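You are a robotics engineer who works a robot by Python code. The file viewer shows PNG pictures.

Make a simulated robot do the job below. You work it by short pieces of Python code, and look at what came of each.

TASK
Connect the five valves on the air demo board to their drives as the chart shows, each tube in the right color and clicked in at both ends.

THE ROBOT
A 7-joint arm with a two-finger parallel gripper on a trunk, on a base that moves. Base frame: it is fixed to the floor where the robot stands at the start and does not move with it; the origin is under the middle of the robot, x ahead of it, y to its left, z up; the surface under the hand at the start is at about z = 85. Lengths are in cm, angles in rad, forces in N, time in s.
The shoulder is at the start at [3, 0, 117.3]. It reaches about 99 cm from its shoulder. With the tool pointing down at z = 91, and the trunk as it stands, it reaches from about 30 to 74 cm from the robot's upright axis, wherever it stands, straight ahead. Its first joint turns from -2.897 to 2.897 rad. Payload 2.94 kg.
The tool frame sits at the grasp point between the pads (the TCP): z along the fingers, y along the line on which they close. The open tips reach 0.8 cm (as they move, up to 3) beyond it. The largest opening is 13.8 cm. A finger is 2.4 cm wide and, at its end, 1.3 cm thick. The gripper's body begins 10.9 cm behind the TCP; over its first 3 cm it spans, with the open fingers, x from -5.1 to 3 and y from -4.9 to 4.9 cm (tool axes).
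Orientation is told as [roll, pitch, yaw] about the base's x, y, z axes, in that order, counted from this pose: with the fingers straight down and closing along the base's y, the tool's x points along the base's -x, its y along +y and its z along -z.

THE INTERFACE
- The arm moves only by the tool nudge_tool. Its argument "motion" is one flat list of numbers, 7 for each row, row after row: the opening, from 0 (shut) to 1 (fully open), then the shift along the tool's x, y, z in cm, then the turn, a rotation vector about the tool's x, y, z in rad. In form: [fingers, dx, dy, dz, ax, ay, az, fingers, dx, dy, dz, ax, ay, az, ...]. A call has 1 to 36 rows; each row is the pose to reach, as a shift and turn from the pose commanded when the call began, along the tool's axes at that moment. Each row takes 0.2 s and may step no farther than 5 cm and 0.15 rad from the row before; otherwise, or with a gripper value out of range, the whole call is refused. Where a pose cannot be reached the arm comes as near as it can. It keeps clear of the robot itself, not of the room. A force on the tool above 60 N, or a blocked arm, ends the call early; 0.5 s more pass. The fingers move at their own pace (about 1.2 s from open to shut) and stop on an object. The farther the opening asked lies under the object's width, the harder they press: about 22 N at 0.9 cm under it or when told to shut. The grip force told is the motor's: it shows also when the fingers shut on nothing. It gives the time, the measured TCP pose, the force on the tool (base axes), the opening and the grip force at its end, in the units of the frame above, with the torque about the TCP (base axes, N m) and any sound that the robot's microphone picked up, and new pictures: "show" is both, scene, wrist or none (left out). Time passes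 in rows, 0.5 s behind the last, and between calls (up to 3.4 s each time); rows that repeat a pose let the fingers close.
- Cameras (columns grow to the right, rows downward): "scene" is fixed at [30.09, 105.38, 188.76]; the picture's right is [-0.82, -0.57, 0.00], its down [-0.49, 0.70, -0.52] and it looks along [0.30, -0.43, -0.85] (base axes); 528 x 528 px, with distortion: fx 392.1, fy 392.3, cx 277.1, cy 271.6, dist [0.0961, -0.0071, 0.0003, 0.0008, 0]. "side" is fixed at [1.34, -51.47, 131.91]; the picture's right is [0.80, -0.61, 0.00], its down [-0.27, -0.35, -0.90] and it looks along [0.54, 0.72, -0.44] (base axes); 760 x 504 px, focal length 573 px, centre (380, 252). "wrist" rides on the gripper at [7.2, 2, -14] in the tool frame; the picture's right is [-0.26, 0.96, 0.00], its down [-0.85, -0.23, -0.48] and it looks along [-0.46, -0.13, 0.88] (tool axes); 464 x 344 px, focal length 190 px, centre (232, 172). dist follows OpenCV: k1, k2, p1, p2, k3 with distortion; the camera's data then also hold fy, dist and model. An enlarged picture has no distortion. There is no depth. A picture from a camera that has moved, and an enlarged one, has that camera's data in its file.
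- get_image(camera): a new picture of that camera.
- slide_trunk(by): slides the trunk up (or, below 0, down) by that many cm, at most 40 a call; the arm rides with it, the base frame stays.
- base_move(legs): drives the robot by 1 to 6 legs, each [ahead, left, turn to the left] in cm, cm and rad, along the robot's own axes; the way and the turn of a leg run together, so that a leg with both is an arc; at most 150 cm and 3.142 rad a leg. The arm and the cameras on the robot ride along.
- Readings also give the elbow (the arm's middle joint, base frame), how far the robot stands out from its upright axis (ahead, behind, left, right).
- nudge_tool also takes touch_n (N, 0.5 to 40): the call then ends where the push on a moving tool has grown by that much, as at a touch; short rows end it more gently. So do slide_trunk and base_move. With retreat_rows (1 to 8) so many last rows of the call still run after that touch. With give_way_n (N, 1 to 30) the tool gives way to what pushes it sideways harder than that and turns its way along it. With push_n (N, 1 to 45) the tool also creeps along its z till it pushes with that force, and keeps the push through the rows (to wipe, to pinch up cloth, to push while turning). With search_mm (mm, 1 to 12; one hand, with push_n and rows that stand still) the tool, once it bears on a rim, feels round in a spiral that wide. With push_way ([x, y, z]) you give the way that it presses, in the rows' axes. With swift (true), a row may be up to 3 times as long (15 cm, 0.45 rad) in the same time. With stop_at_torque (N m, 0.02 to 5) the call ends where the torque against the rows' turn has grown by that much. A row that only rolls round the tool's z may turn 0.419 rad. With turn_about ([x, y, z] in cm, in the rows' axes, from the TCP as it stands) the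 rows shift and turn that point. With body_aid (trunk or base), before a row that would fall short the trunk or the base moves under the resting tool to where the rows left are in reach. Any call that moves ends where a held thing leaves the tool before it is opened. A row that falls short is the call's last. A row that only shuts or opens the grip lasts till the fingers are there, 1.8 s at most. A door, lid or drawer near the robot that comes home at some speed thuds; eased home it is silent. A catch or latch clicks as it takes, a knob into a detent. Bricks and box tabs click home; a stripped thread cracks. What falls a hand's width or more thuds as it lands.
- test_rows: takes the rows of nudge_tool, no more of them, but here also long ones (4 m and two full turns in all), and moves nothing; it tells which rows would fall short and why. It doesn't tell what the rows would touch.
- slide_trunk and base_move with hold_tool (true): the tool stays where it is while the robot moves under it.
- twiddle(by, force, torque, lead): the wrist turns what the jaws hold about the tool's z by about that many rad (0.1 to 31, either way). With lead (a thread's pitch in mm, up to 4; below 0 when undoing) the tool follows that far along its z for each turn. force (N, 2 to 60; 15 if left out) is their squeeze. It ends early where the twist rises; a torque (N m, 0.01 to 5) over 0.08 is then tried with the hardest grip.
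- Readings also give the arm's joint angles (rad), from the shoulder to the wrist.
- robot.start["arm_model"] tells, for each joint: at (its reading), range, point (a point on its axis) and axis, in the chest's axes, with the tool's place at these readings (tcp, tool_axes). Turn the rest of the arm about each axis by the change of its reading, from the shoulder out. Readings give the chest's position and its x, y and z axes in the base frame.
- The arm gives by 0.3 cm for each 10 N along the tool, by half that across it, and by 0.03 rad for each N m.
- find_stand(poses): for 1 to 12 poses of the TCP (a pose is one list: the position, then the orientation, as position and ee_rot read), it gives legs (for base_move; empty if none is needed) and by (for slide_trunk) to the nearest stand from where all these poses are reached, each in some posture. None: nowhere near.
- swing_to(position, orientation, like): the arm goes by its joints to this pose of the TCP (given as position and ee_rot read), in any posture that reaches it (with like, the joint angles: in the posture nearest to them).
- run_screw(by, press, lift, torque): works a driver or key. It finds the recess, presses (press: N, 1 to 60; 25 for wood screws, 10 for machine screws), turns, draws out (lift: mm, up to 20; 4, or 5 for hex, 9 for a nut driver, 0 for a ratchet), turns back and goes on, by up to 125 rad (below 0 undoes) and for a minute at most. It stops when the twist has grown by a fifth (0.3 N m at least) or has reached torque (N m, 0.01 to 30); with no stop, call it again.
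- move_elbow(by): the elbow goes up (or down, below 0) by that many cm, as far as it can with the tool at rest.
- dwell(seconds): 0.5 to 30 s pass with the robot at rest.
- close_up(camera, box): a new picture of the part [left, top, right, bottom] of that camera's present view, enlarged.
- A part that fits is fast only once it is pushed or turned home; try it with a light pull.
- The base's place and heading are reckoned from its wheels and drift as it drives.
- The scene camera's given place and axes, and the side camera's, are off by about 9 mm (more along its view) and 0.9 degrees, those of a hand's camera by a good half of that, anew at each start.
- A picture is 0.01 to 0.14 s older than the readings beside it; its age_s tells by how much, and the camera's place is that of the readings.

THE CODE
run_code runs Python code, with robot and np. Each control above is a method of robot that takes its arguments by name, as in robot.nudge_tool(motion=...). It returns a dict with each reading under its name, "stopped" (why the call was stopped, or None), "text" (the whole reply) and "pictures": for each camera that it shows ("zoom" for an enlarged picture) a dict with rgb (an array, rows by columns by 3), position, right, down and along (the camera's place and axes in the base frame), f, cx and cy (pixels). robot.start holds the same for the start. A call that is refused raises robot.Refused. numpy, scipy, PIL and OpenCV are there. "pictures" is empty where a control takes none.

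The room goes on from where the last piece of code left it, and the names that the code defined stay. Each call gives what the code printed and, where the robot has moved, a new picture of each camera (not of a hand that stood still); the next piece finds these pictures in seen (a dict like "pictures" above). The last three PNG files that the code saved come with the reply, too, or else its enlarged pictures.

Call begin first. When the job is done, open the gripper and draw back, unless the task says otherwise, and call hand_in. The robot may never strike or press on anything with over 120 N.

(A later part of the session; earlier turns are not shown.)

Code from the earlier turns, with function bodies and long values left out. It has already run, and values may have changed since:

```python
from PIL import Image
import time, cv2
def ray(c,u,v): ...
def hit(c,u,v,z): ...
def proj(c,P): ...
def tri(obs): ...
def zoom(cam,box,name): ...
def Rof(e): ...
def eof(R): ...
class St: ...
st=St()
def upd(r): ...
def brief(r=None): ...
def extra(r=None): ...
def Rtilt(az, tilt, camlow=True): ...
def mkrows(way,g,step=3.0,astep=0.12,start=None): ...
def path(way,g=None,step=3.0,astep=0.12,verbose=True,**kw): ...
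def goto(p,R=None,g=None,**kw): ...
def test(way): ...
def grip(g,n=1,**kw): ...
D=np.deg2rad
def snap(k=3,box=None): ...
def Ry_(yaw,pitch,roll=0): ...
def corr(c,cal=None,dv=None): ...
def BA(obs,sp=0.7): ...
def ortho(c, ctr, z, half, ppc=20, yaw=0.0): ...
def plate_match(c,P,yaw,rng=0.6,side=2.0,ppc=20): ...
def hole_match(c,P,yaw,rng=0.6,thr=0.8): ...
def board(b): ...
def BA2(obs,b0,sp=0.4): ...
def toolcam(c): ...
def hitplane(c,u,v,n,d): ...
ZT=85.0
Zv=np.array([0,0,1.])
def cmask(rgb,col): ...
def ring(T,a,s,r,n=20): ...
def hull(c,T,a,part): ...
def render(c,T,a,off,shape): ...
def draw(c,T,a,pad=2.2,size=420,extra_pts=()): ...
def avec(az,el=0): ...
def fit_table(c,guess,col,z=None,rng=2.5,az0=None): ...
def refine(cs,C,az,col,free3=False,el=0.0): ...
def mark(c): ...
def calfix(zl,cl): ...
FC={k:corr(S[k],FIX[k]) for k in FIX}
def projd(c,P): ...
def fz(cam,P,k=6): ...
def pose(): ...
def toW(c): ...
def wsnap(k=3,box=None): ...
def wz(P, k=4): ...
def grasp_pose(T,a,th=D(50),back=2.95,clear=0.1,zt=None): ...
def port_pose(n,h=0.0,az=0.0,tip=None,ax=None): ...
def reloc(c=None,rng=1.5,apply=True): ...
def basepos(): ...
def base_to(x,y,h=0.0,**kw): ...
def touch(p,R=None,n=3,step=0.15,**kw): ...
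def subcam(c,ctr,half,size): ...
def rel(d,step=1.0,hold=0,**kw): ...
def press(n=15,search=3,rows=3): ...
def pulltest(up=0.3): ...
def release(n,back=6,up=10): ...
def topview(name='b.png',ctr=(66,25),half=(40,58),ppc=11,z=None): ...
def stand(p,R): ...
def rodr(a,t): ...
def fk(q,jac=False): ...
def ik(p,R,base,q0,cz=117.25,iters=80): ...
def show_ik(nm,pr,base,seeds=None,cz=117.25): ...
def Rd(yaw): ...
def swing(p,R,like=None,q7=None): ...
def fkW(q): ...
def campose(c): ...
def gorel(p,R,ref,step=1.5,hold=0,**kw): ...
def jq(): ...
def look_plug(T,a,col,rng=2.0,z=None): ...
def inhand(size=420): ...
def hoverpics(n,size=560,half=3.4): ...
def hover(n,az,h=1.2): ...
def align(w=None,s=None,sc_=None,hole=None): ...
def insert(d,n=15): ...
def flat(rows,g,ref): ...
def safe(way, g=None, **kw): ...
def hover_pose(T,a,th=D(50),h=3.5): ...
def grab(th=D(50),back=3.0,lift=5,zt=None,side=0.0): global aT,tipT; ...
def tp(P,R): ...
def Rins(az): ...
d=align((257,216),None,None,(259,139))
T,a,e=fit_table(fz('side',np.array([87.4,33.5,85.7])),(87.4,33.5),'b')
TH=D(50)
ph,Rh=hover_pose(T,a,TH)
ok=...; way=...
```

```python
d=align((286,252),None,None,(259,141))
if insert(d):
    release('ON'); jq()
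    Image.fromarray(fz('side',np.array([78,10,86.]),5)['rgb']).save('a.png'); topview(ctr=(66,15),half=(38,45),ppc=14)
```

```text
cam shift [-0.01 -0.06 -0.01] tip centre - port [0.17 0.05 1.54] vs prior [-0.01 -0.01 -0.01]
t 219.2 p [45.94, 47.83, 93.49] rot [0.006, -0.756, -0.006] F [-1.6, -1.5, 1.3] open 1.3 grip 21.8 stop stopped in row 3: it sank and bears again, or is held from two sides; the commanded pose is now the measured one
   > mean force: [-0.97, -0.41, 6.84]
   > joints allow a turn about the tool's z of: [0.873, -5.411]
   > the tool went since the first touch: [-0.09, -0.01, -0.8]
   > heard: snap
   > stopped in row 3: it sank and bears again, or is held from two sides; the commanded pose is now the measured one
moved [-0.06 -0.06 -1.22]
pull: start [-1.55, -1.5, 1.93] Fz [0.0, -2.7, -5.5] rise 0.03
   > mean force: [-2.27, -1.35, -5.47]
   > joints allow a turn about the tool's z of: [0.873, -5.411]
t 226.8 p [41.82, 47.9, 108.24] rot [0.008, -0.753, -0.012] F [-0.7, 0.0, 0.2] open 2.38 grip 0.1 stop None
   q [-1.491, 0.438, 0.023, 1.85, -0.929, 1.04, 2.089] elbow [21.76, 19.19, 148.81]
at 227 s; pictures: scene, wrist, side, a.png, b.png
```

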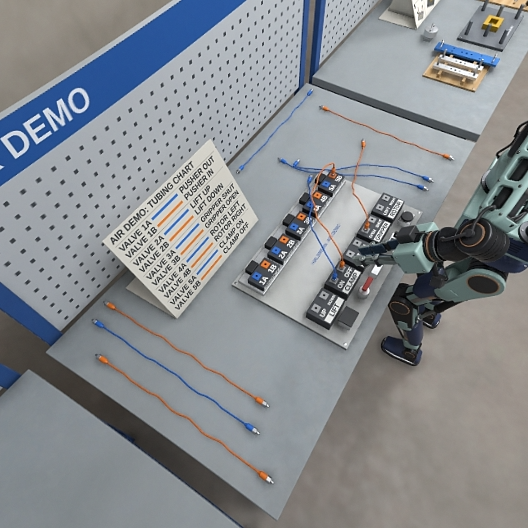

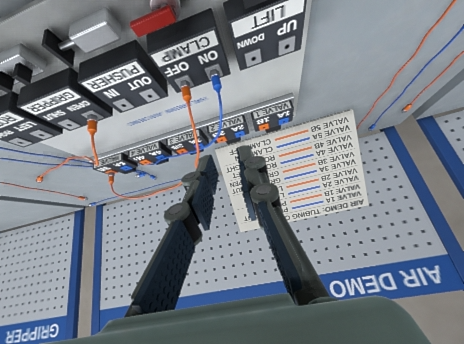

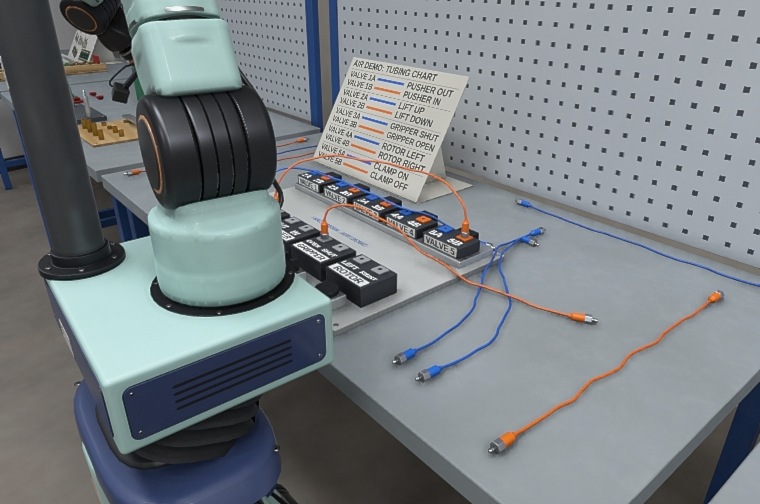

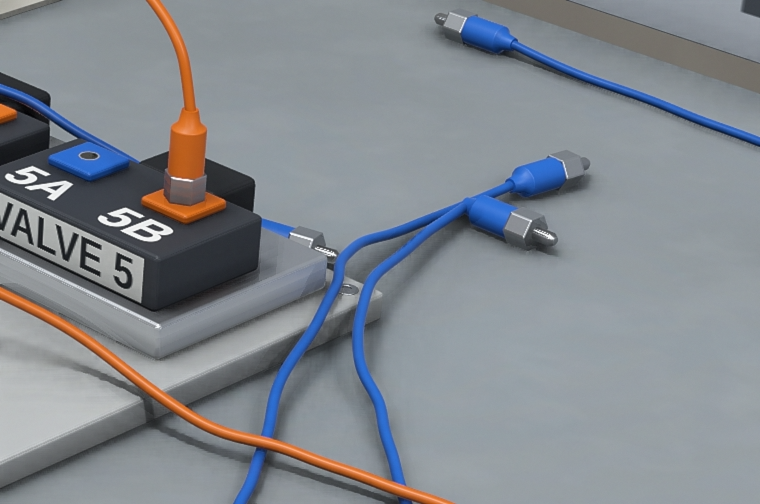

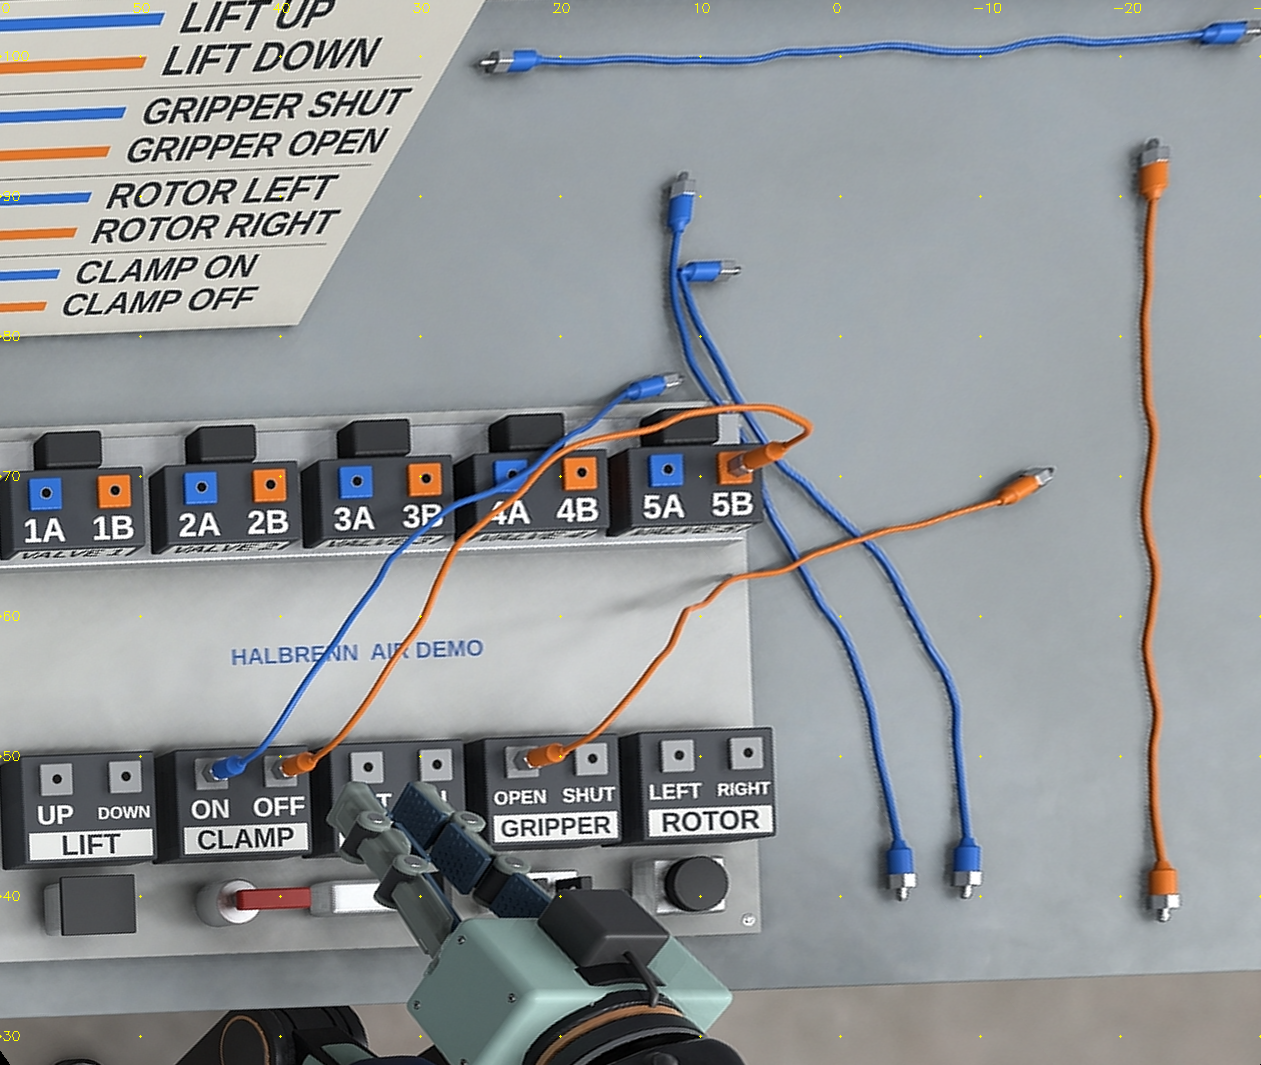

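```python
way=[(np.array([45,42,117]),pose()[1]),(np.array([62,22,117]),Rd(0)),(np.array([78,12,112]),Rd(-60)),(np.array([80,10,100]),Rtilt(D(-75),D(-15)))]
ok=safe(way,g=0.3); jq()
c=wsnap(3); Image.fromarray(c['rgb']).save('b.png')
look_plug(np.array([76.9,11.4,85.66]),avec(D(-75)),'b')
```

```text
PATH ENDS: err 23.21 0.675
t 230.2 p [47.07, 39.81, 117.13] rot [0.0, -0.675, -0.004] F [0.7, -1.0, 0.0] open 4.16 grip 0.0 stop stopped in row 3: the arm was blocked (arm near the robot's body); the commanded pose is now the measured one
   > joints allow a turn about the tool's z of: [1.047, -4.887]
   > stops so far: 1
   > stopped in row 3: the arm was blocked (arm near the robot's body); the commanded pose is now the measured one
   q [-0.707, 0.164, 0.681, 1.953, -0.883, 1.107, 1.812] elbow [25.26, 8.11, 152.51]
plug [76.74 12.08 85.66] az -86.5 fit 0.1844
at 230 s; pictures: scene, wrist, side, b.png, a.png
```

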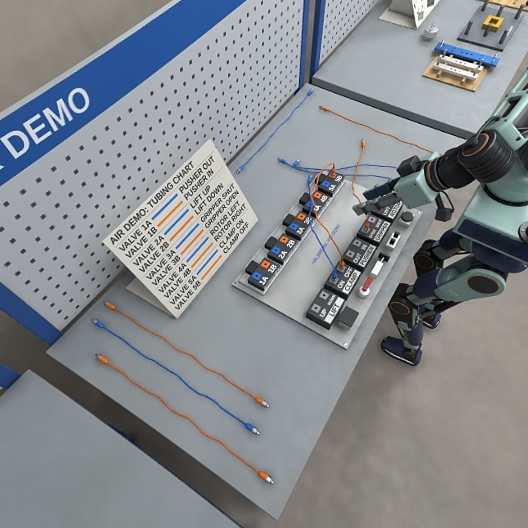

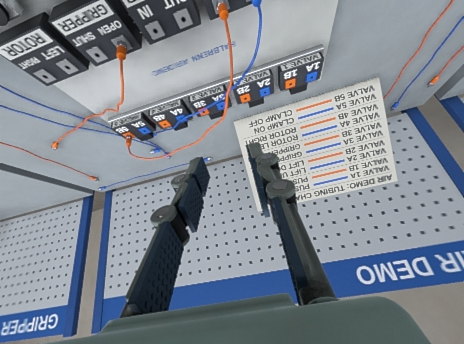

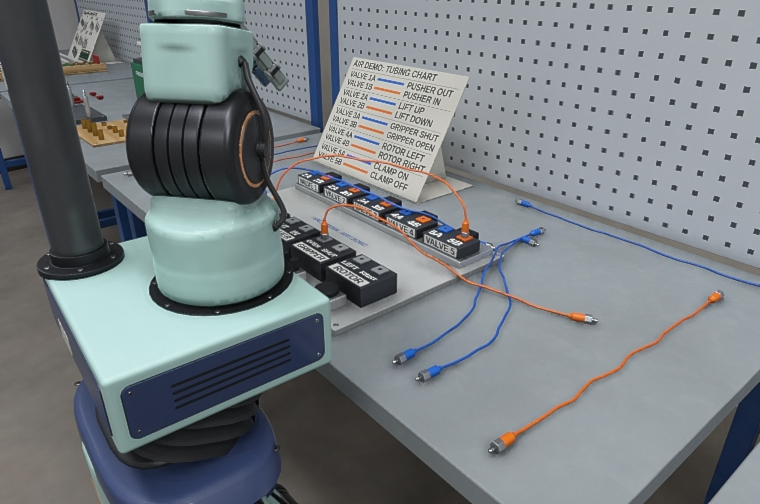

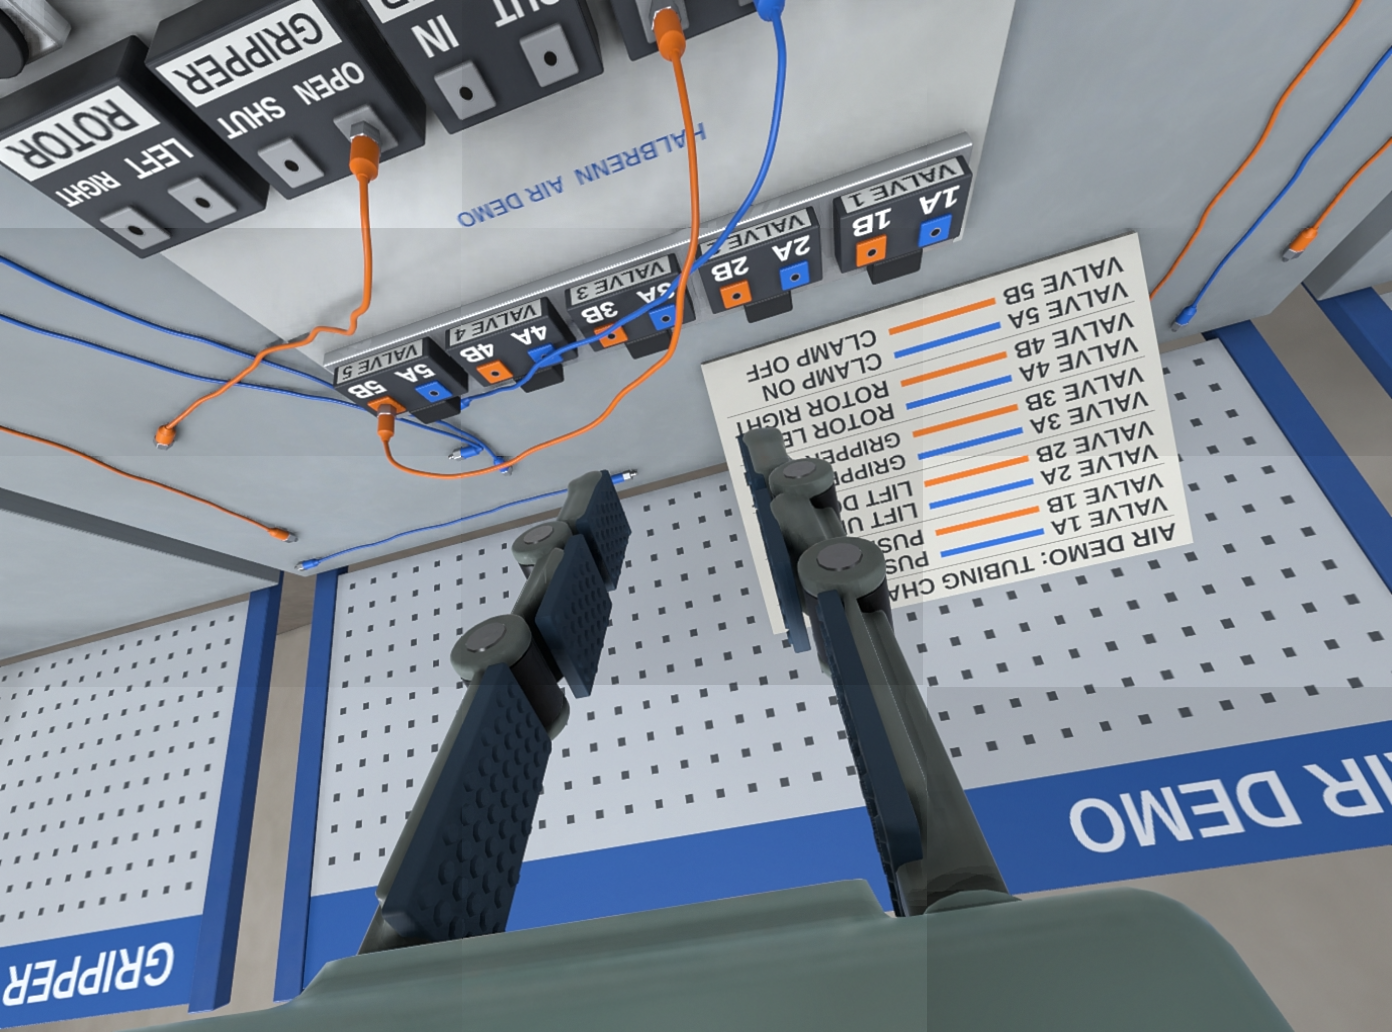

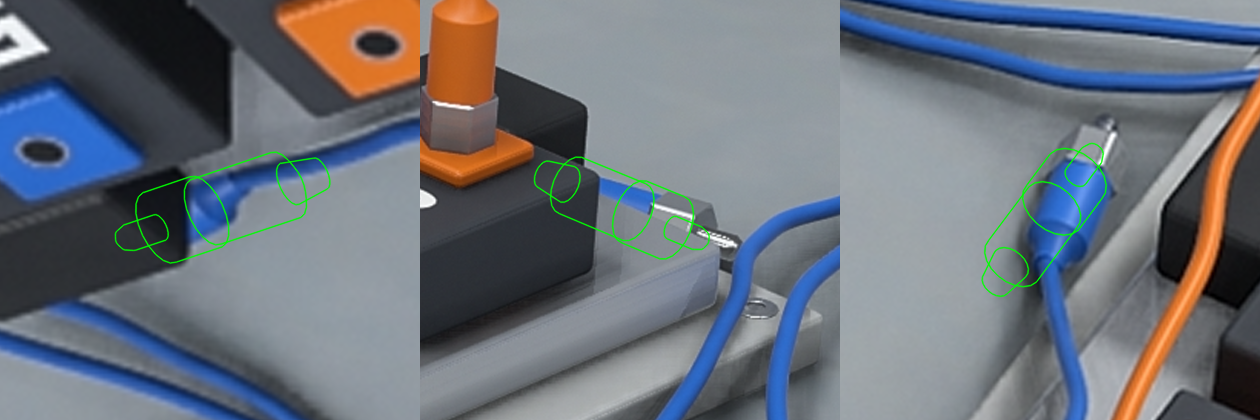

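```python
way=[(np.array([58,40,116]),Rtilt(0,D(25))),(np.array([68,24,116]),Rd(0)),(np.array([78,12,112]),Rd(-60)),(np.array([80,10,100]),Rtilt(D(-75),D(-15)))]
ok=safe(way); jq()
if ok:
    c=wsnap(3); Image.fromarray(c['rgb']).save('b.png')
    look_plug(np.array([76.9,11.4,85.66]),avec(D(-75)),'b')
```

```text
t 237.0 p [80.42, 10.32, 100.1] rot [0.003, 0.263, -1.31] F [-0.2, 0.1, 0.2] open 4.16 grip 0.1 stop None
   q [0.154, 0.866, 0.354, 1.189, -0.009, 1.162, 1.401] elbow [49.4, -2.39, 138.29]
plug [76.89 11.35 85.66] az -74.0 fit 0.0084
at 237 s; pictures: scene, wrist, side, b.png, a.png
```

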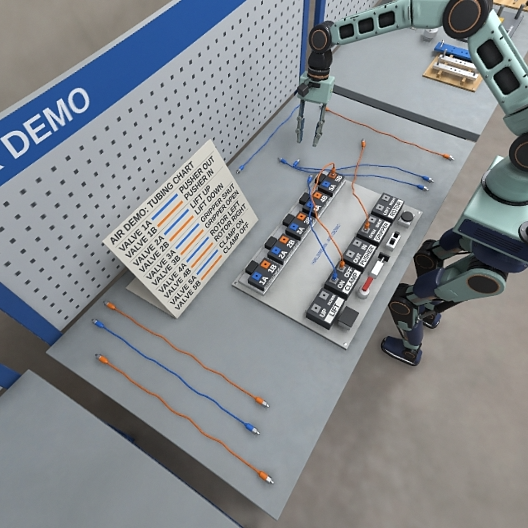

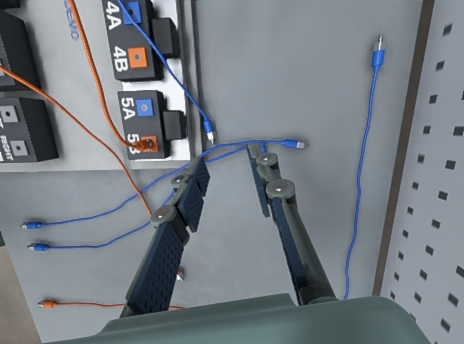

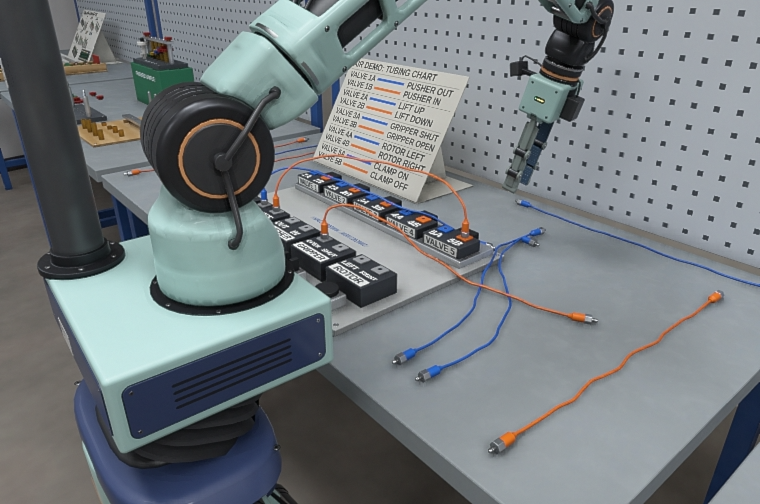

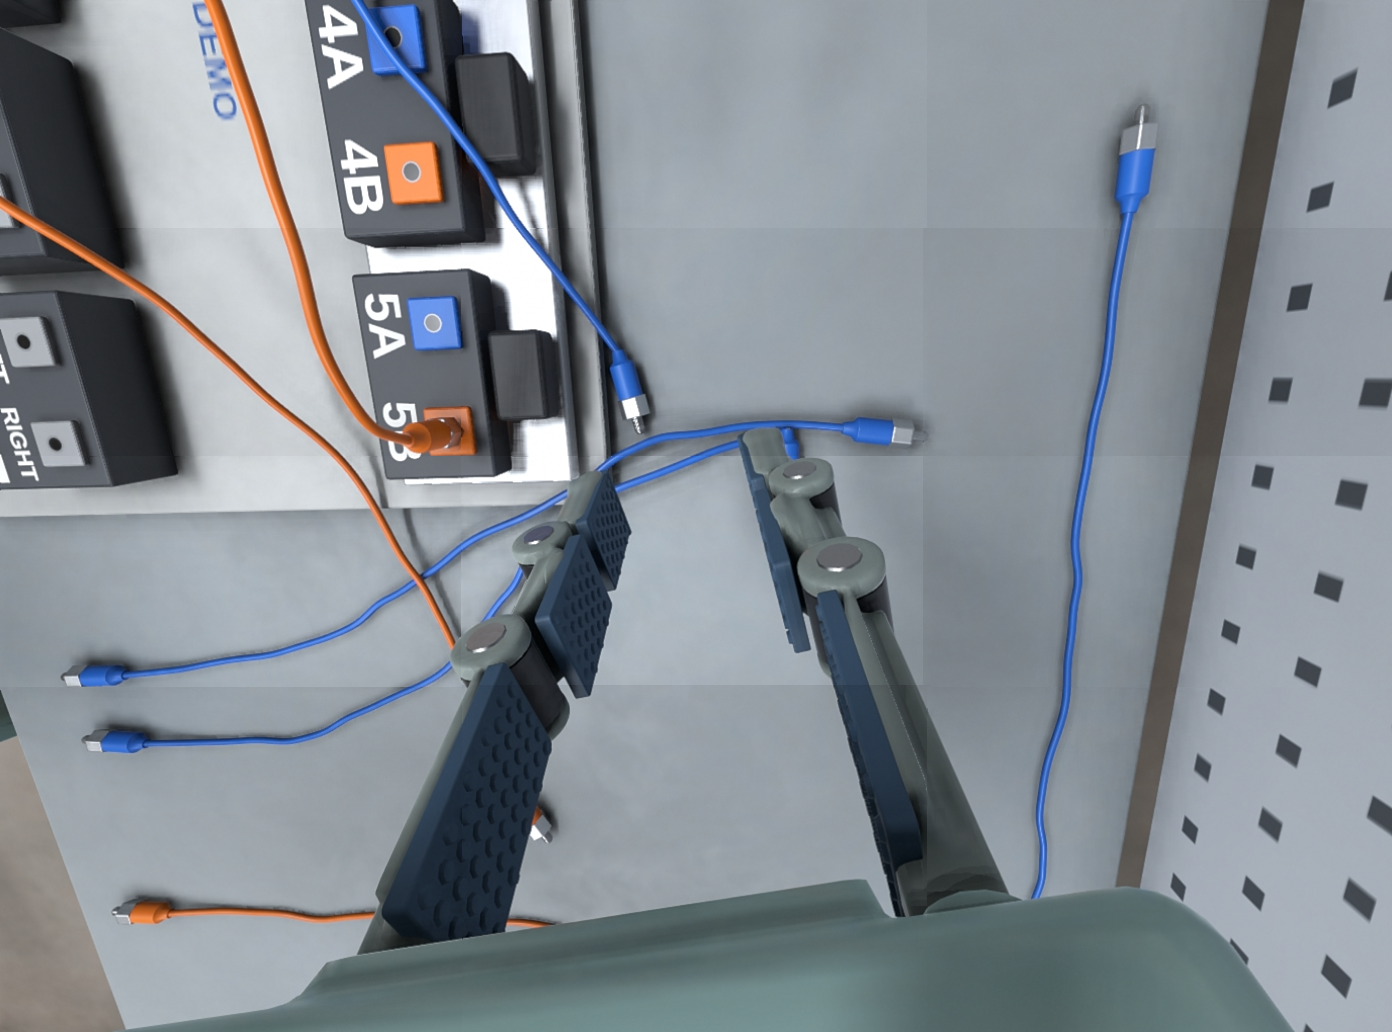

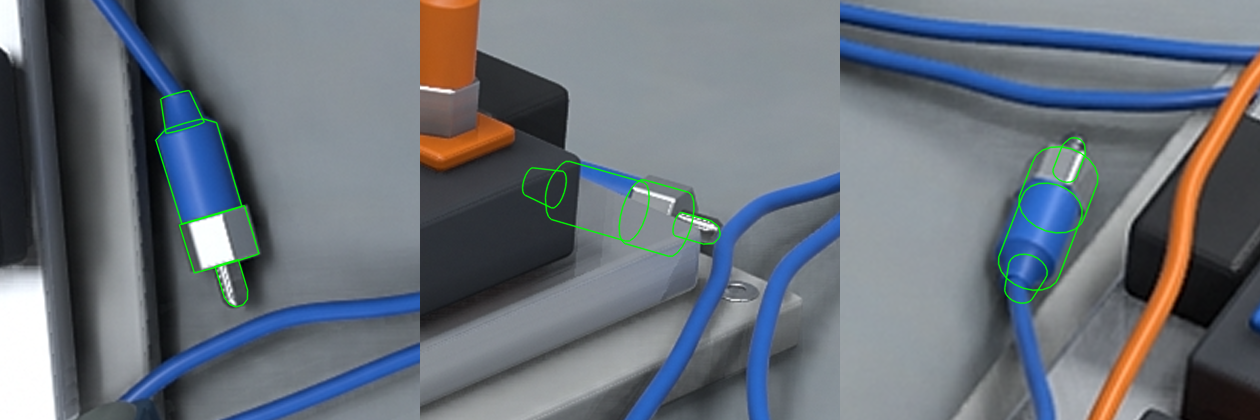

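```python
def tube3d(cA,uv,cB,col,zr=(85,105)):
    m=cv2.GaussianBlur(cmask(cB['rgb'],col),(0,0),1.5); out=[]
    zs=np.arange(zr[0],zr[1],0.03); P=np.array([hit(cA,*uv,z) for z in zs]); q=proj(cB,P).astype(np.float32)
    v=cv2.remap(m,q[None,:,0].copy(),q[None,:,1].copy(),cv2.INTER_LINEAR)[0]>0.5
    from scipy.ndimage import label
    L,n=label(v)
    return [P[L==k].mean(0) for k in range(1,n+1)]
cB=fz('scene',np.array([72,21,88.]),6); Image.fromarray(cB['rgb']).save('a.png')
for uv in [(605,336),(580,303),(555,272),(527,238),(500,198),(470,152),(440,108)]: print(uv,tube3d(c,uv,cB,'b',(85,94)))
# manifold and solenoid
print('manifold corner',tri([(c,571,483),(FC['side'],370+568/5.43,190+(820-504)/5.43)]))
```

```text
(605, 336) [array([75.36, 16.17, 86.67]), array([76.32, 15.9 , 91.08]), array([76.58, 15.82, 92.29])]
(580, 303) [array([73.77, 17.9 , 85.02]), array([74.48, 17.58, 87.78]), array([75.66, 17.06, 92.35]), array([75.95, 16.92, 93.51])]
(555, 272) [array([73.08, 19.11, 86.77]), array([74.14, 18.52, 90.36]), array([75.06, 18.02, 93.43])]
(527, 238) [array([71.48, 20.85, 85.77]), array([72.38, 20.27, 88.42]), array([73.53, 19.54, 91.8 ])]
(500, 198) [array([70.64, 22.38, 86.73]), array([71.85, 21.51, 89.89]), array([73.01, 20.66, 92.94])]
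(470, 152) [array([69.26, 24.43, 86.43]), array([71.24, 22.83, 91.08])]
(440, 108) [array([68.53, 25.83, 87.49]), array([69.16, 25.28, 88.86]), array([70.16, 24.4 , 91.  ]), array([71.22, 23.48, 93.27])]
manifold corner (array([72.34, 10.18, 87.33]), [1.656, 1.656])
at 237 s; pictures: a.png
```

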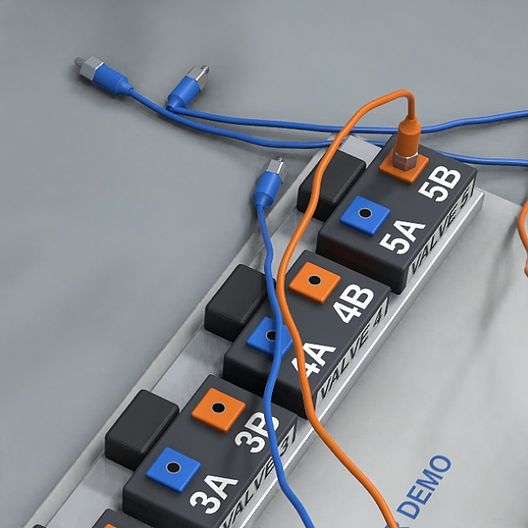

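```python
cA=c
rel([8,4,0],step=2); cB=wsnap(3,[60,0,300,200]); Image.fromarray(cB['rgb']).save('a.png')
for uv in [(605,336),(580,303),(555,272),(527,238),(500,198),(470,152),(440,108)]: print(uv,tube3d(cA,uv,cB,'b',(85,94)))
```

```text
(605, 336) [array([75.25, 16.2 , 86.16])]
(580, 303) [array([74.29, 17.67, 87.06])]
(555, 272) [array([73.32, 18.98, 87.6 ])]
(527, 238) [array([72.36, 20.29, 88.36])]
(500, 198) [array([71.66, 21.64, 89.4 ])]
(470, 152) [array([70.75, 23.23, 89.94])]
(440, 108) [array([69.96, 24.58, 90.57])]
at 238 s; pictures: scene, wrist, side, a.png
```

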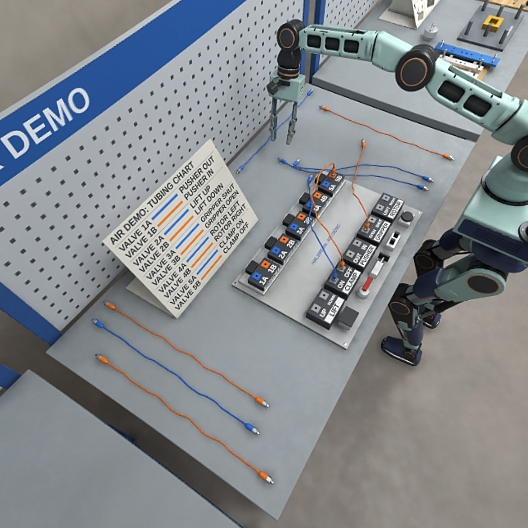

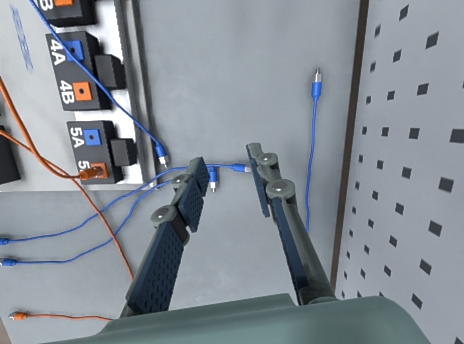

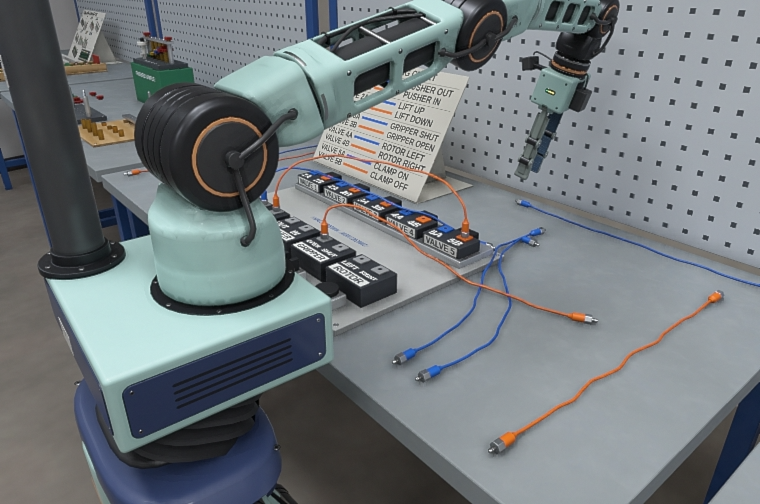

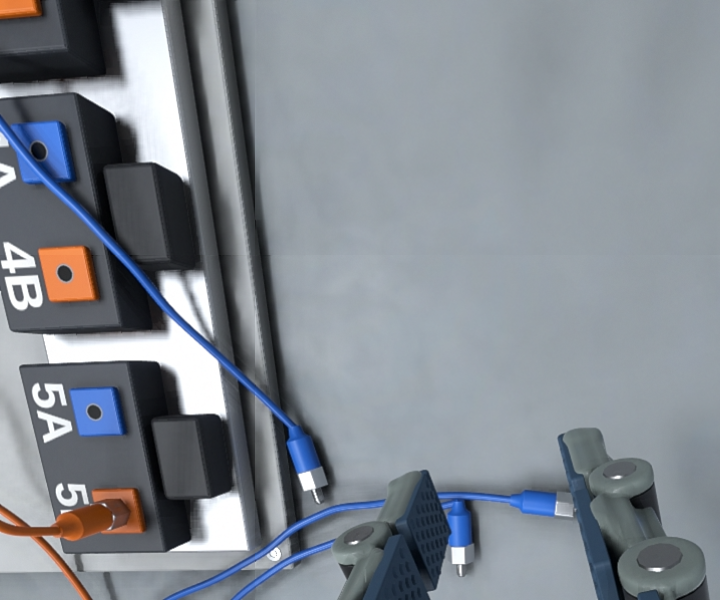

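```python
Rt_=Rtilt(D(-54),D(-12)); G=np.array([72.95,19.5,87.75]); pv=G-Rt_@np.array([0,0,2.5])
ok=safe([(pv+np.array([3,0,8]),Rt_),(pv+2.0*Zv,Rt_)],g=0.11,step=2)
c=wz(G,3); im=c['rgb'].copy(); q=proj(c,G); cv2.circle(im,(int(q[0]),int(q[1])),3,(0,255,0),-1)
Image.fromarray(np.hstack([cv2.resize(im,(712,528)),fz('scene',G)['rgb']])).save('a.png'); print(campose(c)[0]-pv)
```

```text
t 241.6 p [73.47, 19.48, 92.21] rot [-0.001, 0.21, -0.939] F [0.2, -0.2, 0.8] open 1.5 grip 0.3 stop None
[0.08 0.17 2.09]
at 242 s; pictures: scene, wrist, side, a.png
```

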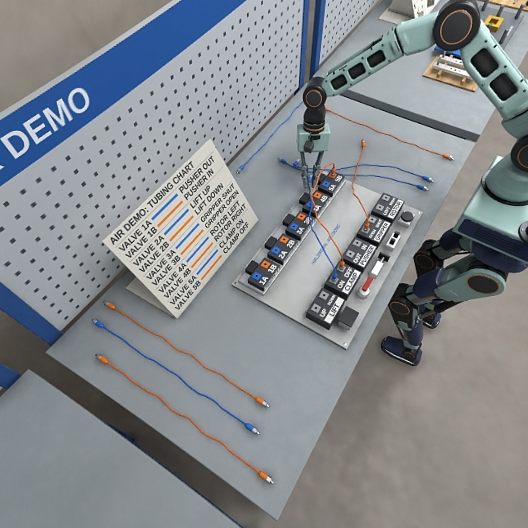

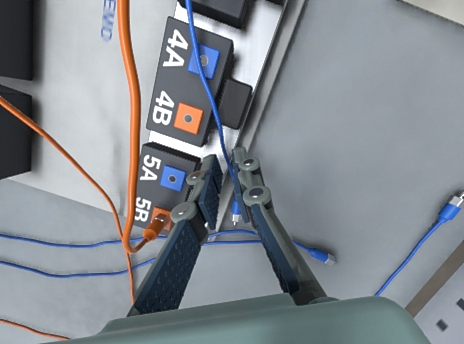

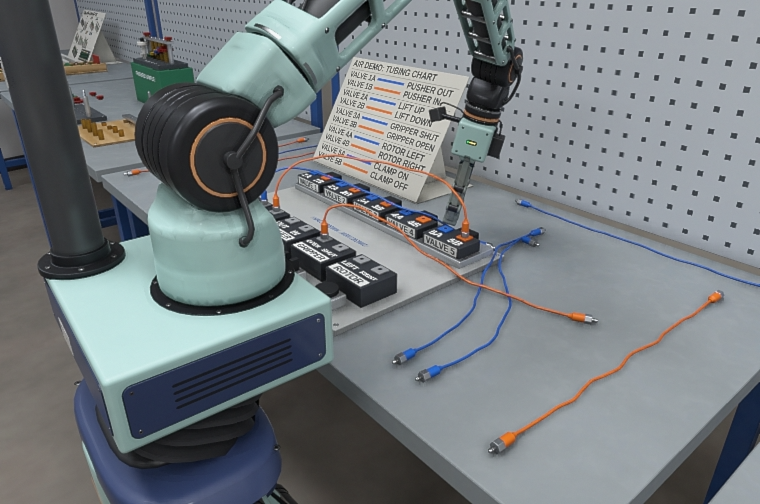

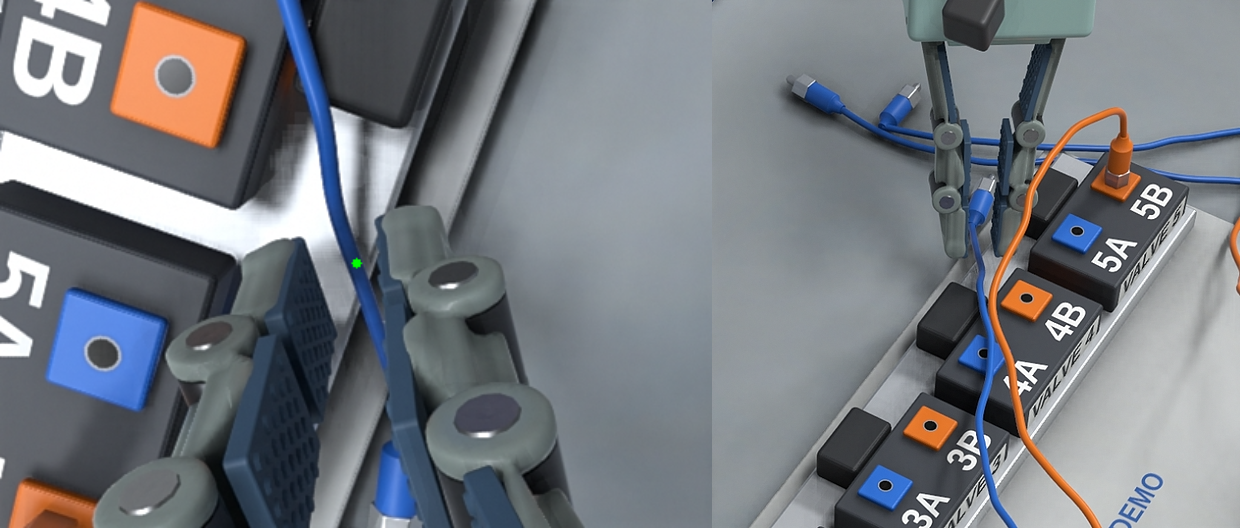

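```python
rel([-0.05,-0.12,0])
r=rel([0,0,-2.7],step=0.2,touch_n=3); brief(); print('tip',pose()[0]+pose()[1]@np.array([0,0,2.5]))
if r['stopped']: rel([0,0,0.05])
grip(0.0,3); brief()
if st.r['opening']>0.15:
    rel([1.0,0.5,2.5],step=0.7); brief()
Image.fromarray(fz('scene',G,5)['rgb']).save('a.png')
```

```text
t 244.6 p [73.45, 19.16, 90.71] rot [-0.001, 0.211, -0.939] F [0.3, -1.1, 0.6] open 1.43 grip 0.1 stop stopped in row 10: the force on the tool changed by as much as was asked; the commanded pose now lies on the row's line, as far along as the tool got
tip [72.97 19.4  88.27]
t 246.2 p [73.67, 19.2, 90.74] rot [0.001, 0.209, -0.939] F [-0.3, -0.9, 0.2] open 0.33 grip 21.6 stop None
t 247.4 p [74.44, 19.76, 93.18] rot [0.001, 0.209, -0.939] F [0.5, -0.9, 0.0] open 0.33 grip 22.5 stop None
at 248 s; pictures: scene, wrist, side, a.png
```

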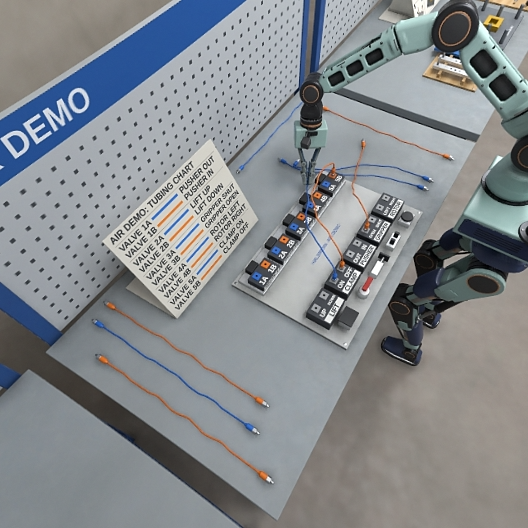

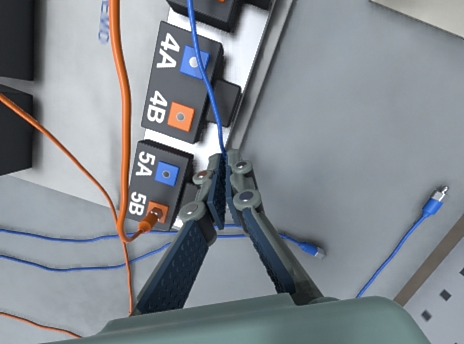

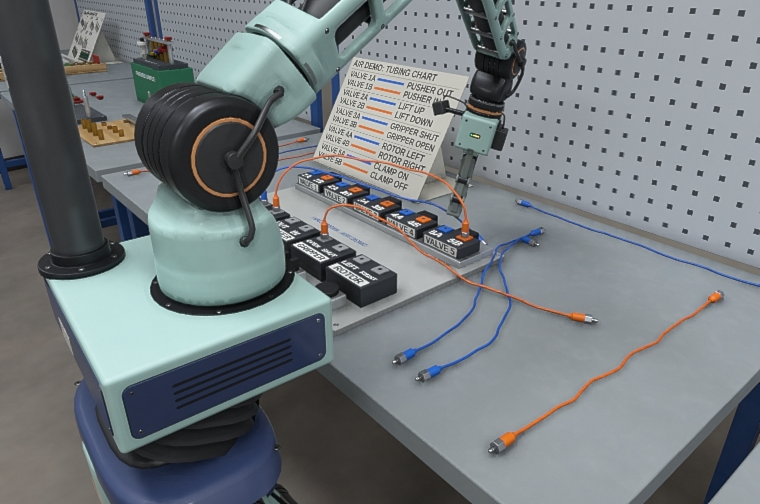

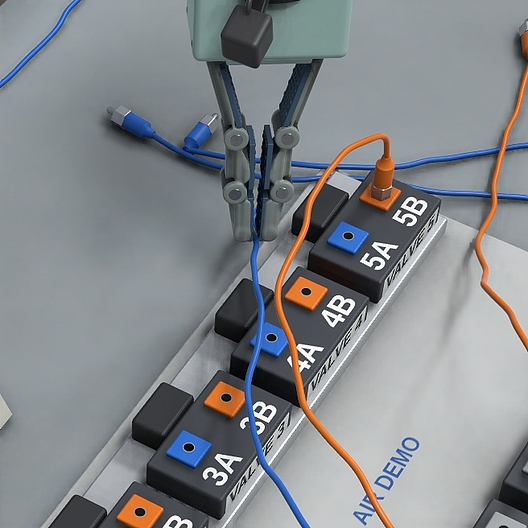

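```python
Rn=Rtilt(D(-84),D(-12)); off=np.array([0,0,2.5])
ok=safe([(np.array([76.5,23,92.5])-Rt_@off,Rt_),(np.array([78.7,27.3,92])-Rn@off,Rn)],step=1.5)
if ok:
    touch(np.array([79,25.8,87.0])-Rn@off,Rn,step=0.4); brief()
    grip(0.15,2); rel([0,0,5],step=1.5)
    c=wsnap(2); Image.fromarray(c['rgb']).save('b.png')
    T,a,e=fit_table(fz('scene',np.array([80,19,85.7])),(80,19),'b',rng=4); print(T,a,e); look_plug(T,a,'b')
```

```text
t 250.2 p [78.98, 26.85, 94.6] rot [0.001, 0.212, -1.46] F [0.4, -1.1, 0.0] open 0.33 grip 21.5 stop None
t 253.7 p [79.31, 25.5, 89.44] rot [0.002, 0.214, -1.468] F [0.6, 0.2, -1.1] open 0.33 grip 21.4 stop None
[76.84 19.12 85.66] [-0.86 -0.5   0.  ] 0.13539769915731323
plug [76.24 19.54 85.66] az -162.8 fit 0.1477
at 256 s; pictures: scene, wrist, side, b.png, a.png
```

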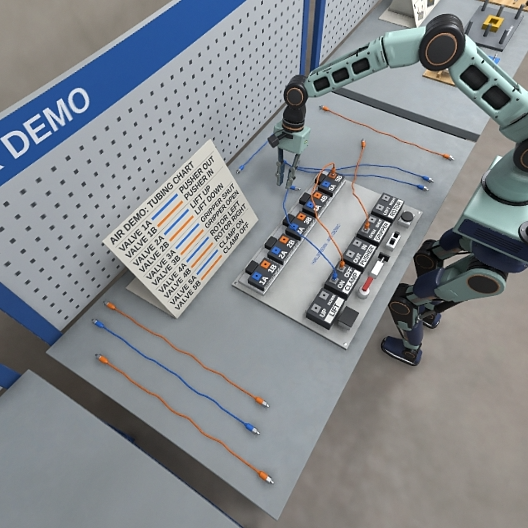

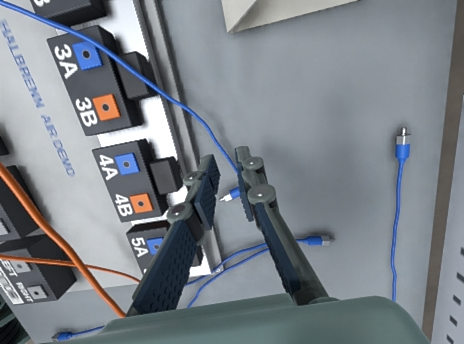

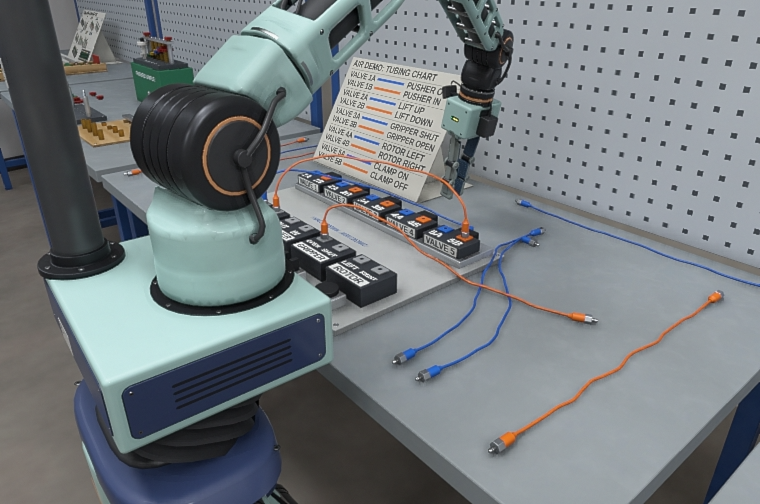

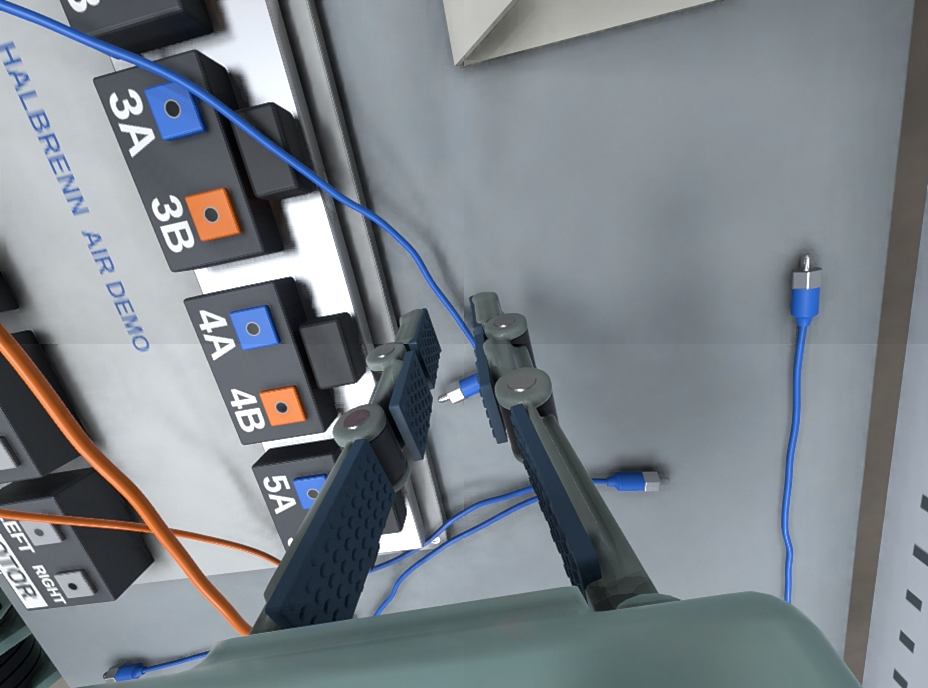

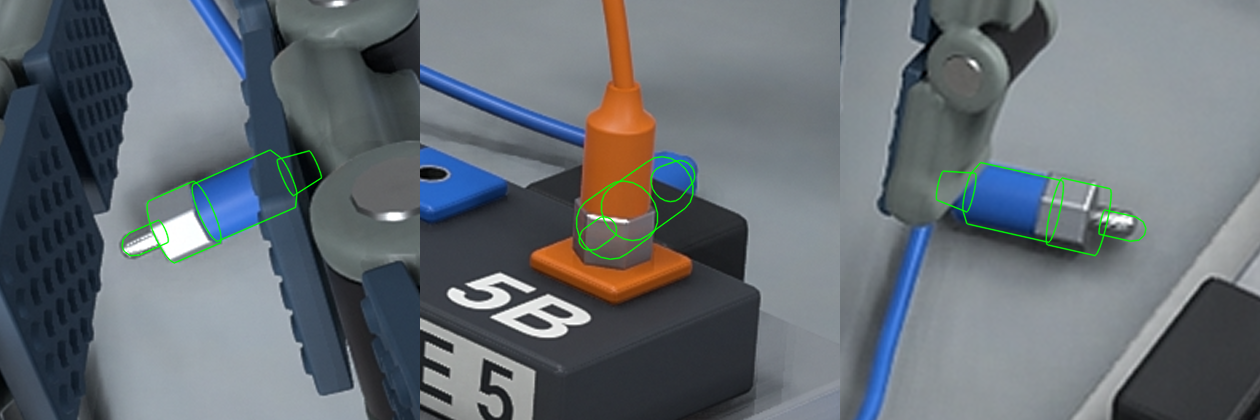

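```python
def vgrab(T,a,col,flip=False,back=2.5,tilt=0.0,hov=6):
    az=np.arctan2(a[1],a[0])+(np.pi if flip else 0); Rv=Rtilt(az,tilt); off=np.array([0,0,2.7])
    G=T-back*a; G[2]=ZT+0.3; pv=G-Rv@off
    if not safe([(pv+3*Zv+0.6*Rv[:,1]+1.0*Rv[:,0],Rv)],g=0.19): return False
    look_plug(T,a,col)
    if st.fit>0.05: print('poor fit'); return False
    T,a=st.T,st.a; az=np.arctan2(a[1],a[0])+(np.pi if flip else 0); Rv=Rtilt(az,tilt); G=T-back*a; G[2]=ZT+0.3; pv=G-Rv@off
    gorel(pv+1.2*Zv,Rv,campose(st.c)); r=rel([0,0,-1.8],step=0.2,touch_n=3); tz=(pose()[0]+pose()[1]@off)[2]; print('tip z %.2f'%tz,bool(r['stopped']))
    if tz>ZT+0.7: return False
    grip(0.0,3); brief(); st.z0=pose()[0][2]; return 1.1<st.r['opening']<1.6
def vput(xy,R,up=8):
    goto([xy[0],xy[1],st.z0+0.8],R,step=1.5); rel([0,0,-1.1],step=0.2,touch_n=3); grip(0.19,2); rel([0,0,up],step=2); brief()
T,a=np.array([76.3,19.55,85.66]),avec(D(-163))
ok=safe([(np.array([82,22,99]),Rd(-50)),(np.array([82,21,99]),Rd(17))]) and vgrab(T,a,'b',flip=True)
if ok:
    safe([(pose()[0]+np.array([1.5,0,2]),pose()[1]),(np.array([81,19,st.z0+2]),Rd(100))],step=1.5)
    vput((81,18.5),Rd(100))
    T,a,e=fit_table(fz('scene',np.array([81,18.5,85.7])),(81,18.5),'b',rng=2); print(T,a,e); look_plug(T,a,'b')
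```

```text
t 259.8 p [82.07, 21.12, 98.94] rot [0.0, 0.0, 0.292] F [0.9, 0.3, -0.7] open 1.97 grip 0.0 stop None
t 261.1 p [77.82, 20.68, 90.97] rot [-0.002, -0.001, 0.292] F [-0.5, 0.7, 0.4] open 2.61 grip 0.1 stop None
plug [76.48 19.53 85.66] az -161.5 fit 0.0461
tip z 85.25 True
t 265.5 p [78.91, 20.46, 87.94] rot [-0.002, 0.004, 0.324] F [0.8, -0.2, 0.9] open 1.5 grip 21.9 stop None
t 269.2 p [81.32, 19.16, 89.82] rot [0.002, -0.004, 1.75] F [-0.3, -0.3, 0.7] open 1.5 grip 21.8 stop None
t 269.9 p [81.13, 18.71, 88.78] rot [0.003, -0.002, 1.741] F [0.1, 0.2, -0.1] open 1.5 grip 22.4 stop None
t 273.9 p [80.95, 18.52, 96.0] rot [-0.001, 0.0, 1.741] F [0.4, 0.4, 0.0] open 2.66 grip 0.1 stop None
[81.52 16.06 85.66] [ 0.28 -0.96  0.  ] 0.02837466199677958
plug [81.39 16.05 85.66] az -74.3 fit 0.0170
at 274 s; pictures: scene, wrist, side, a.png
```

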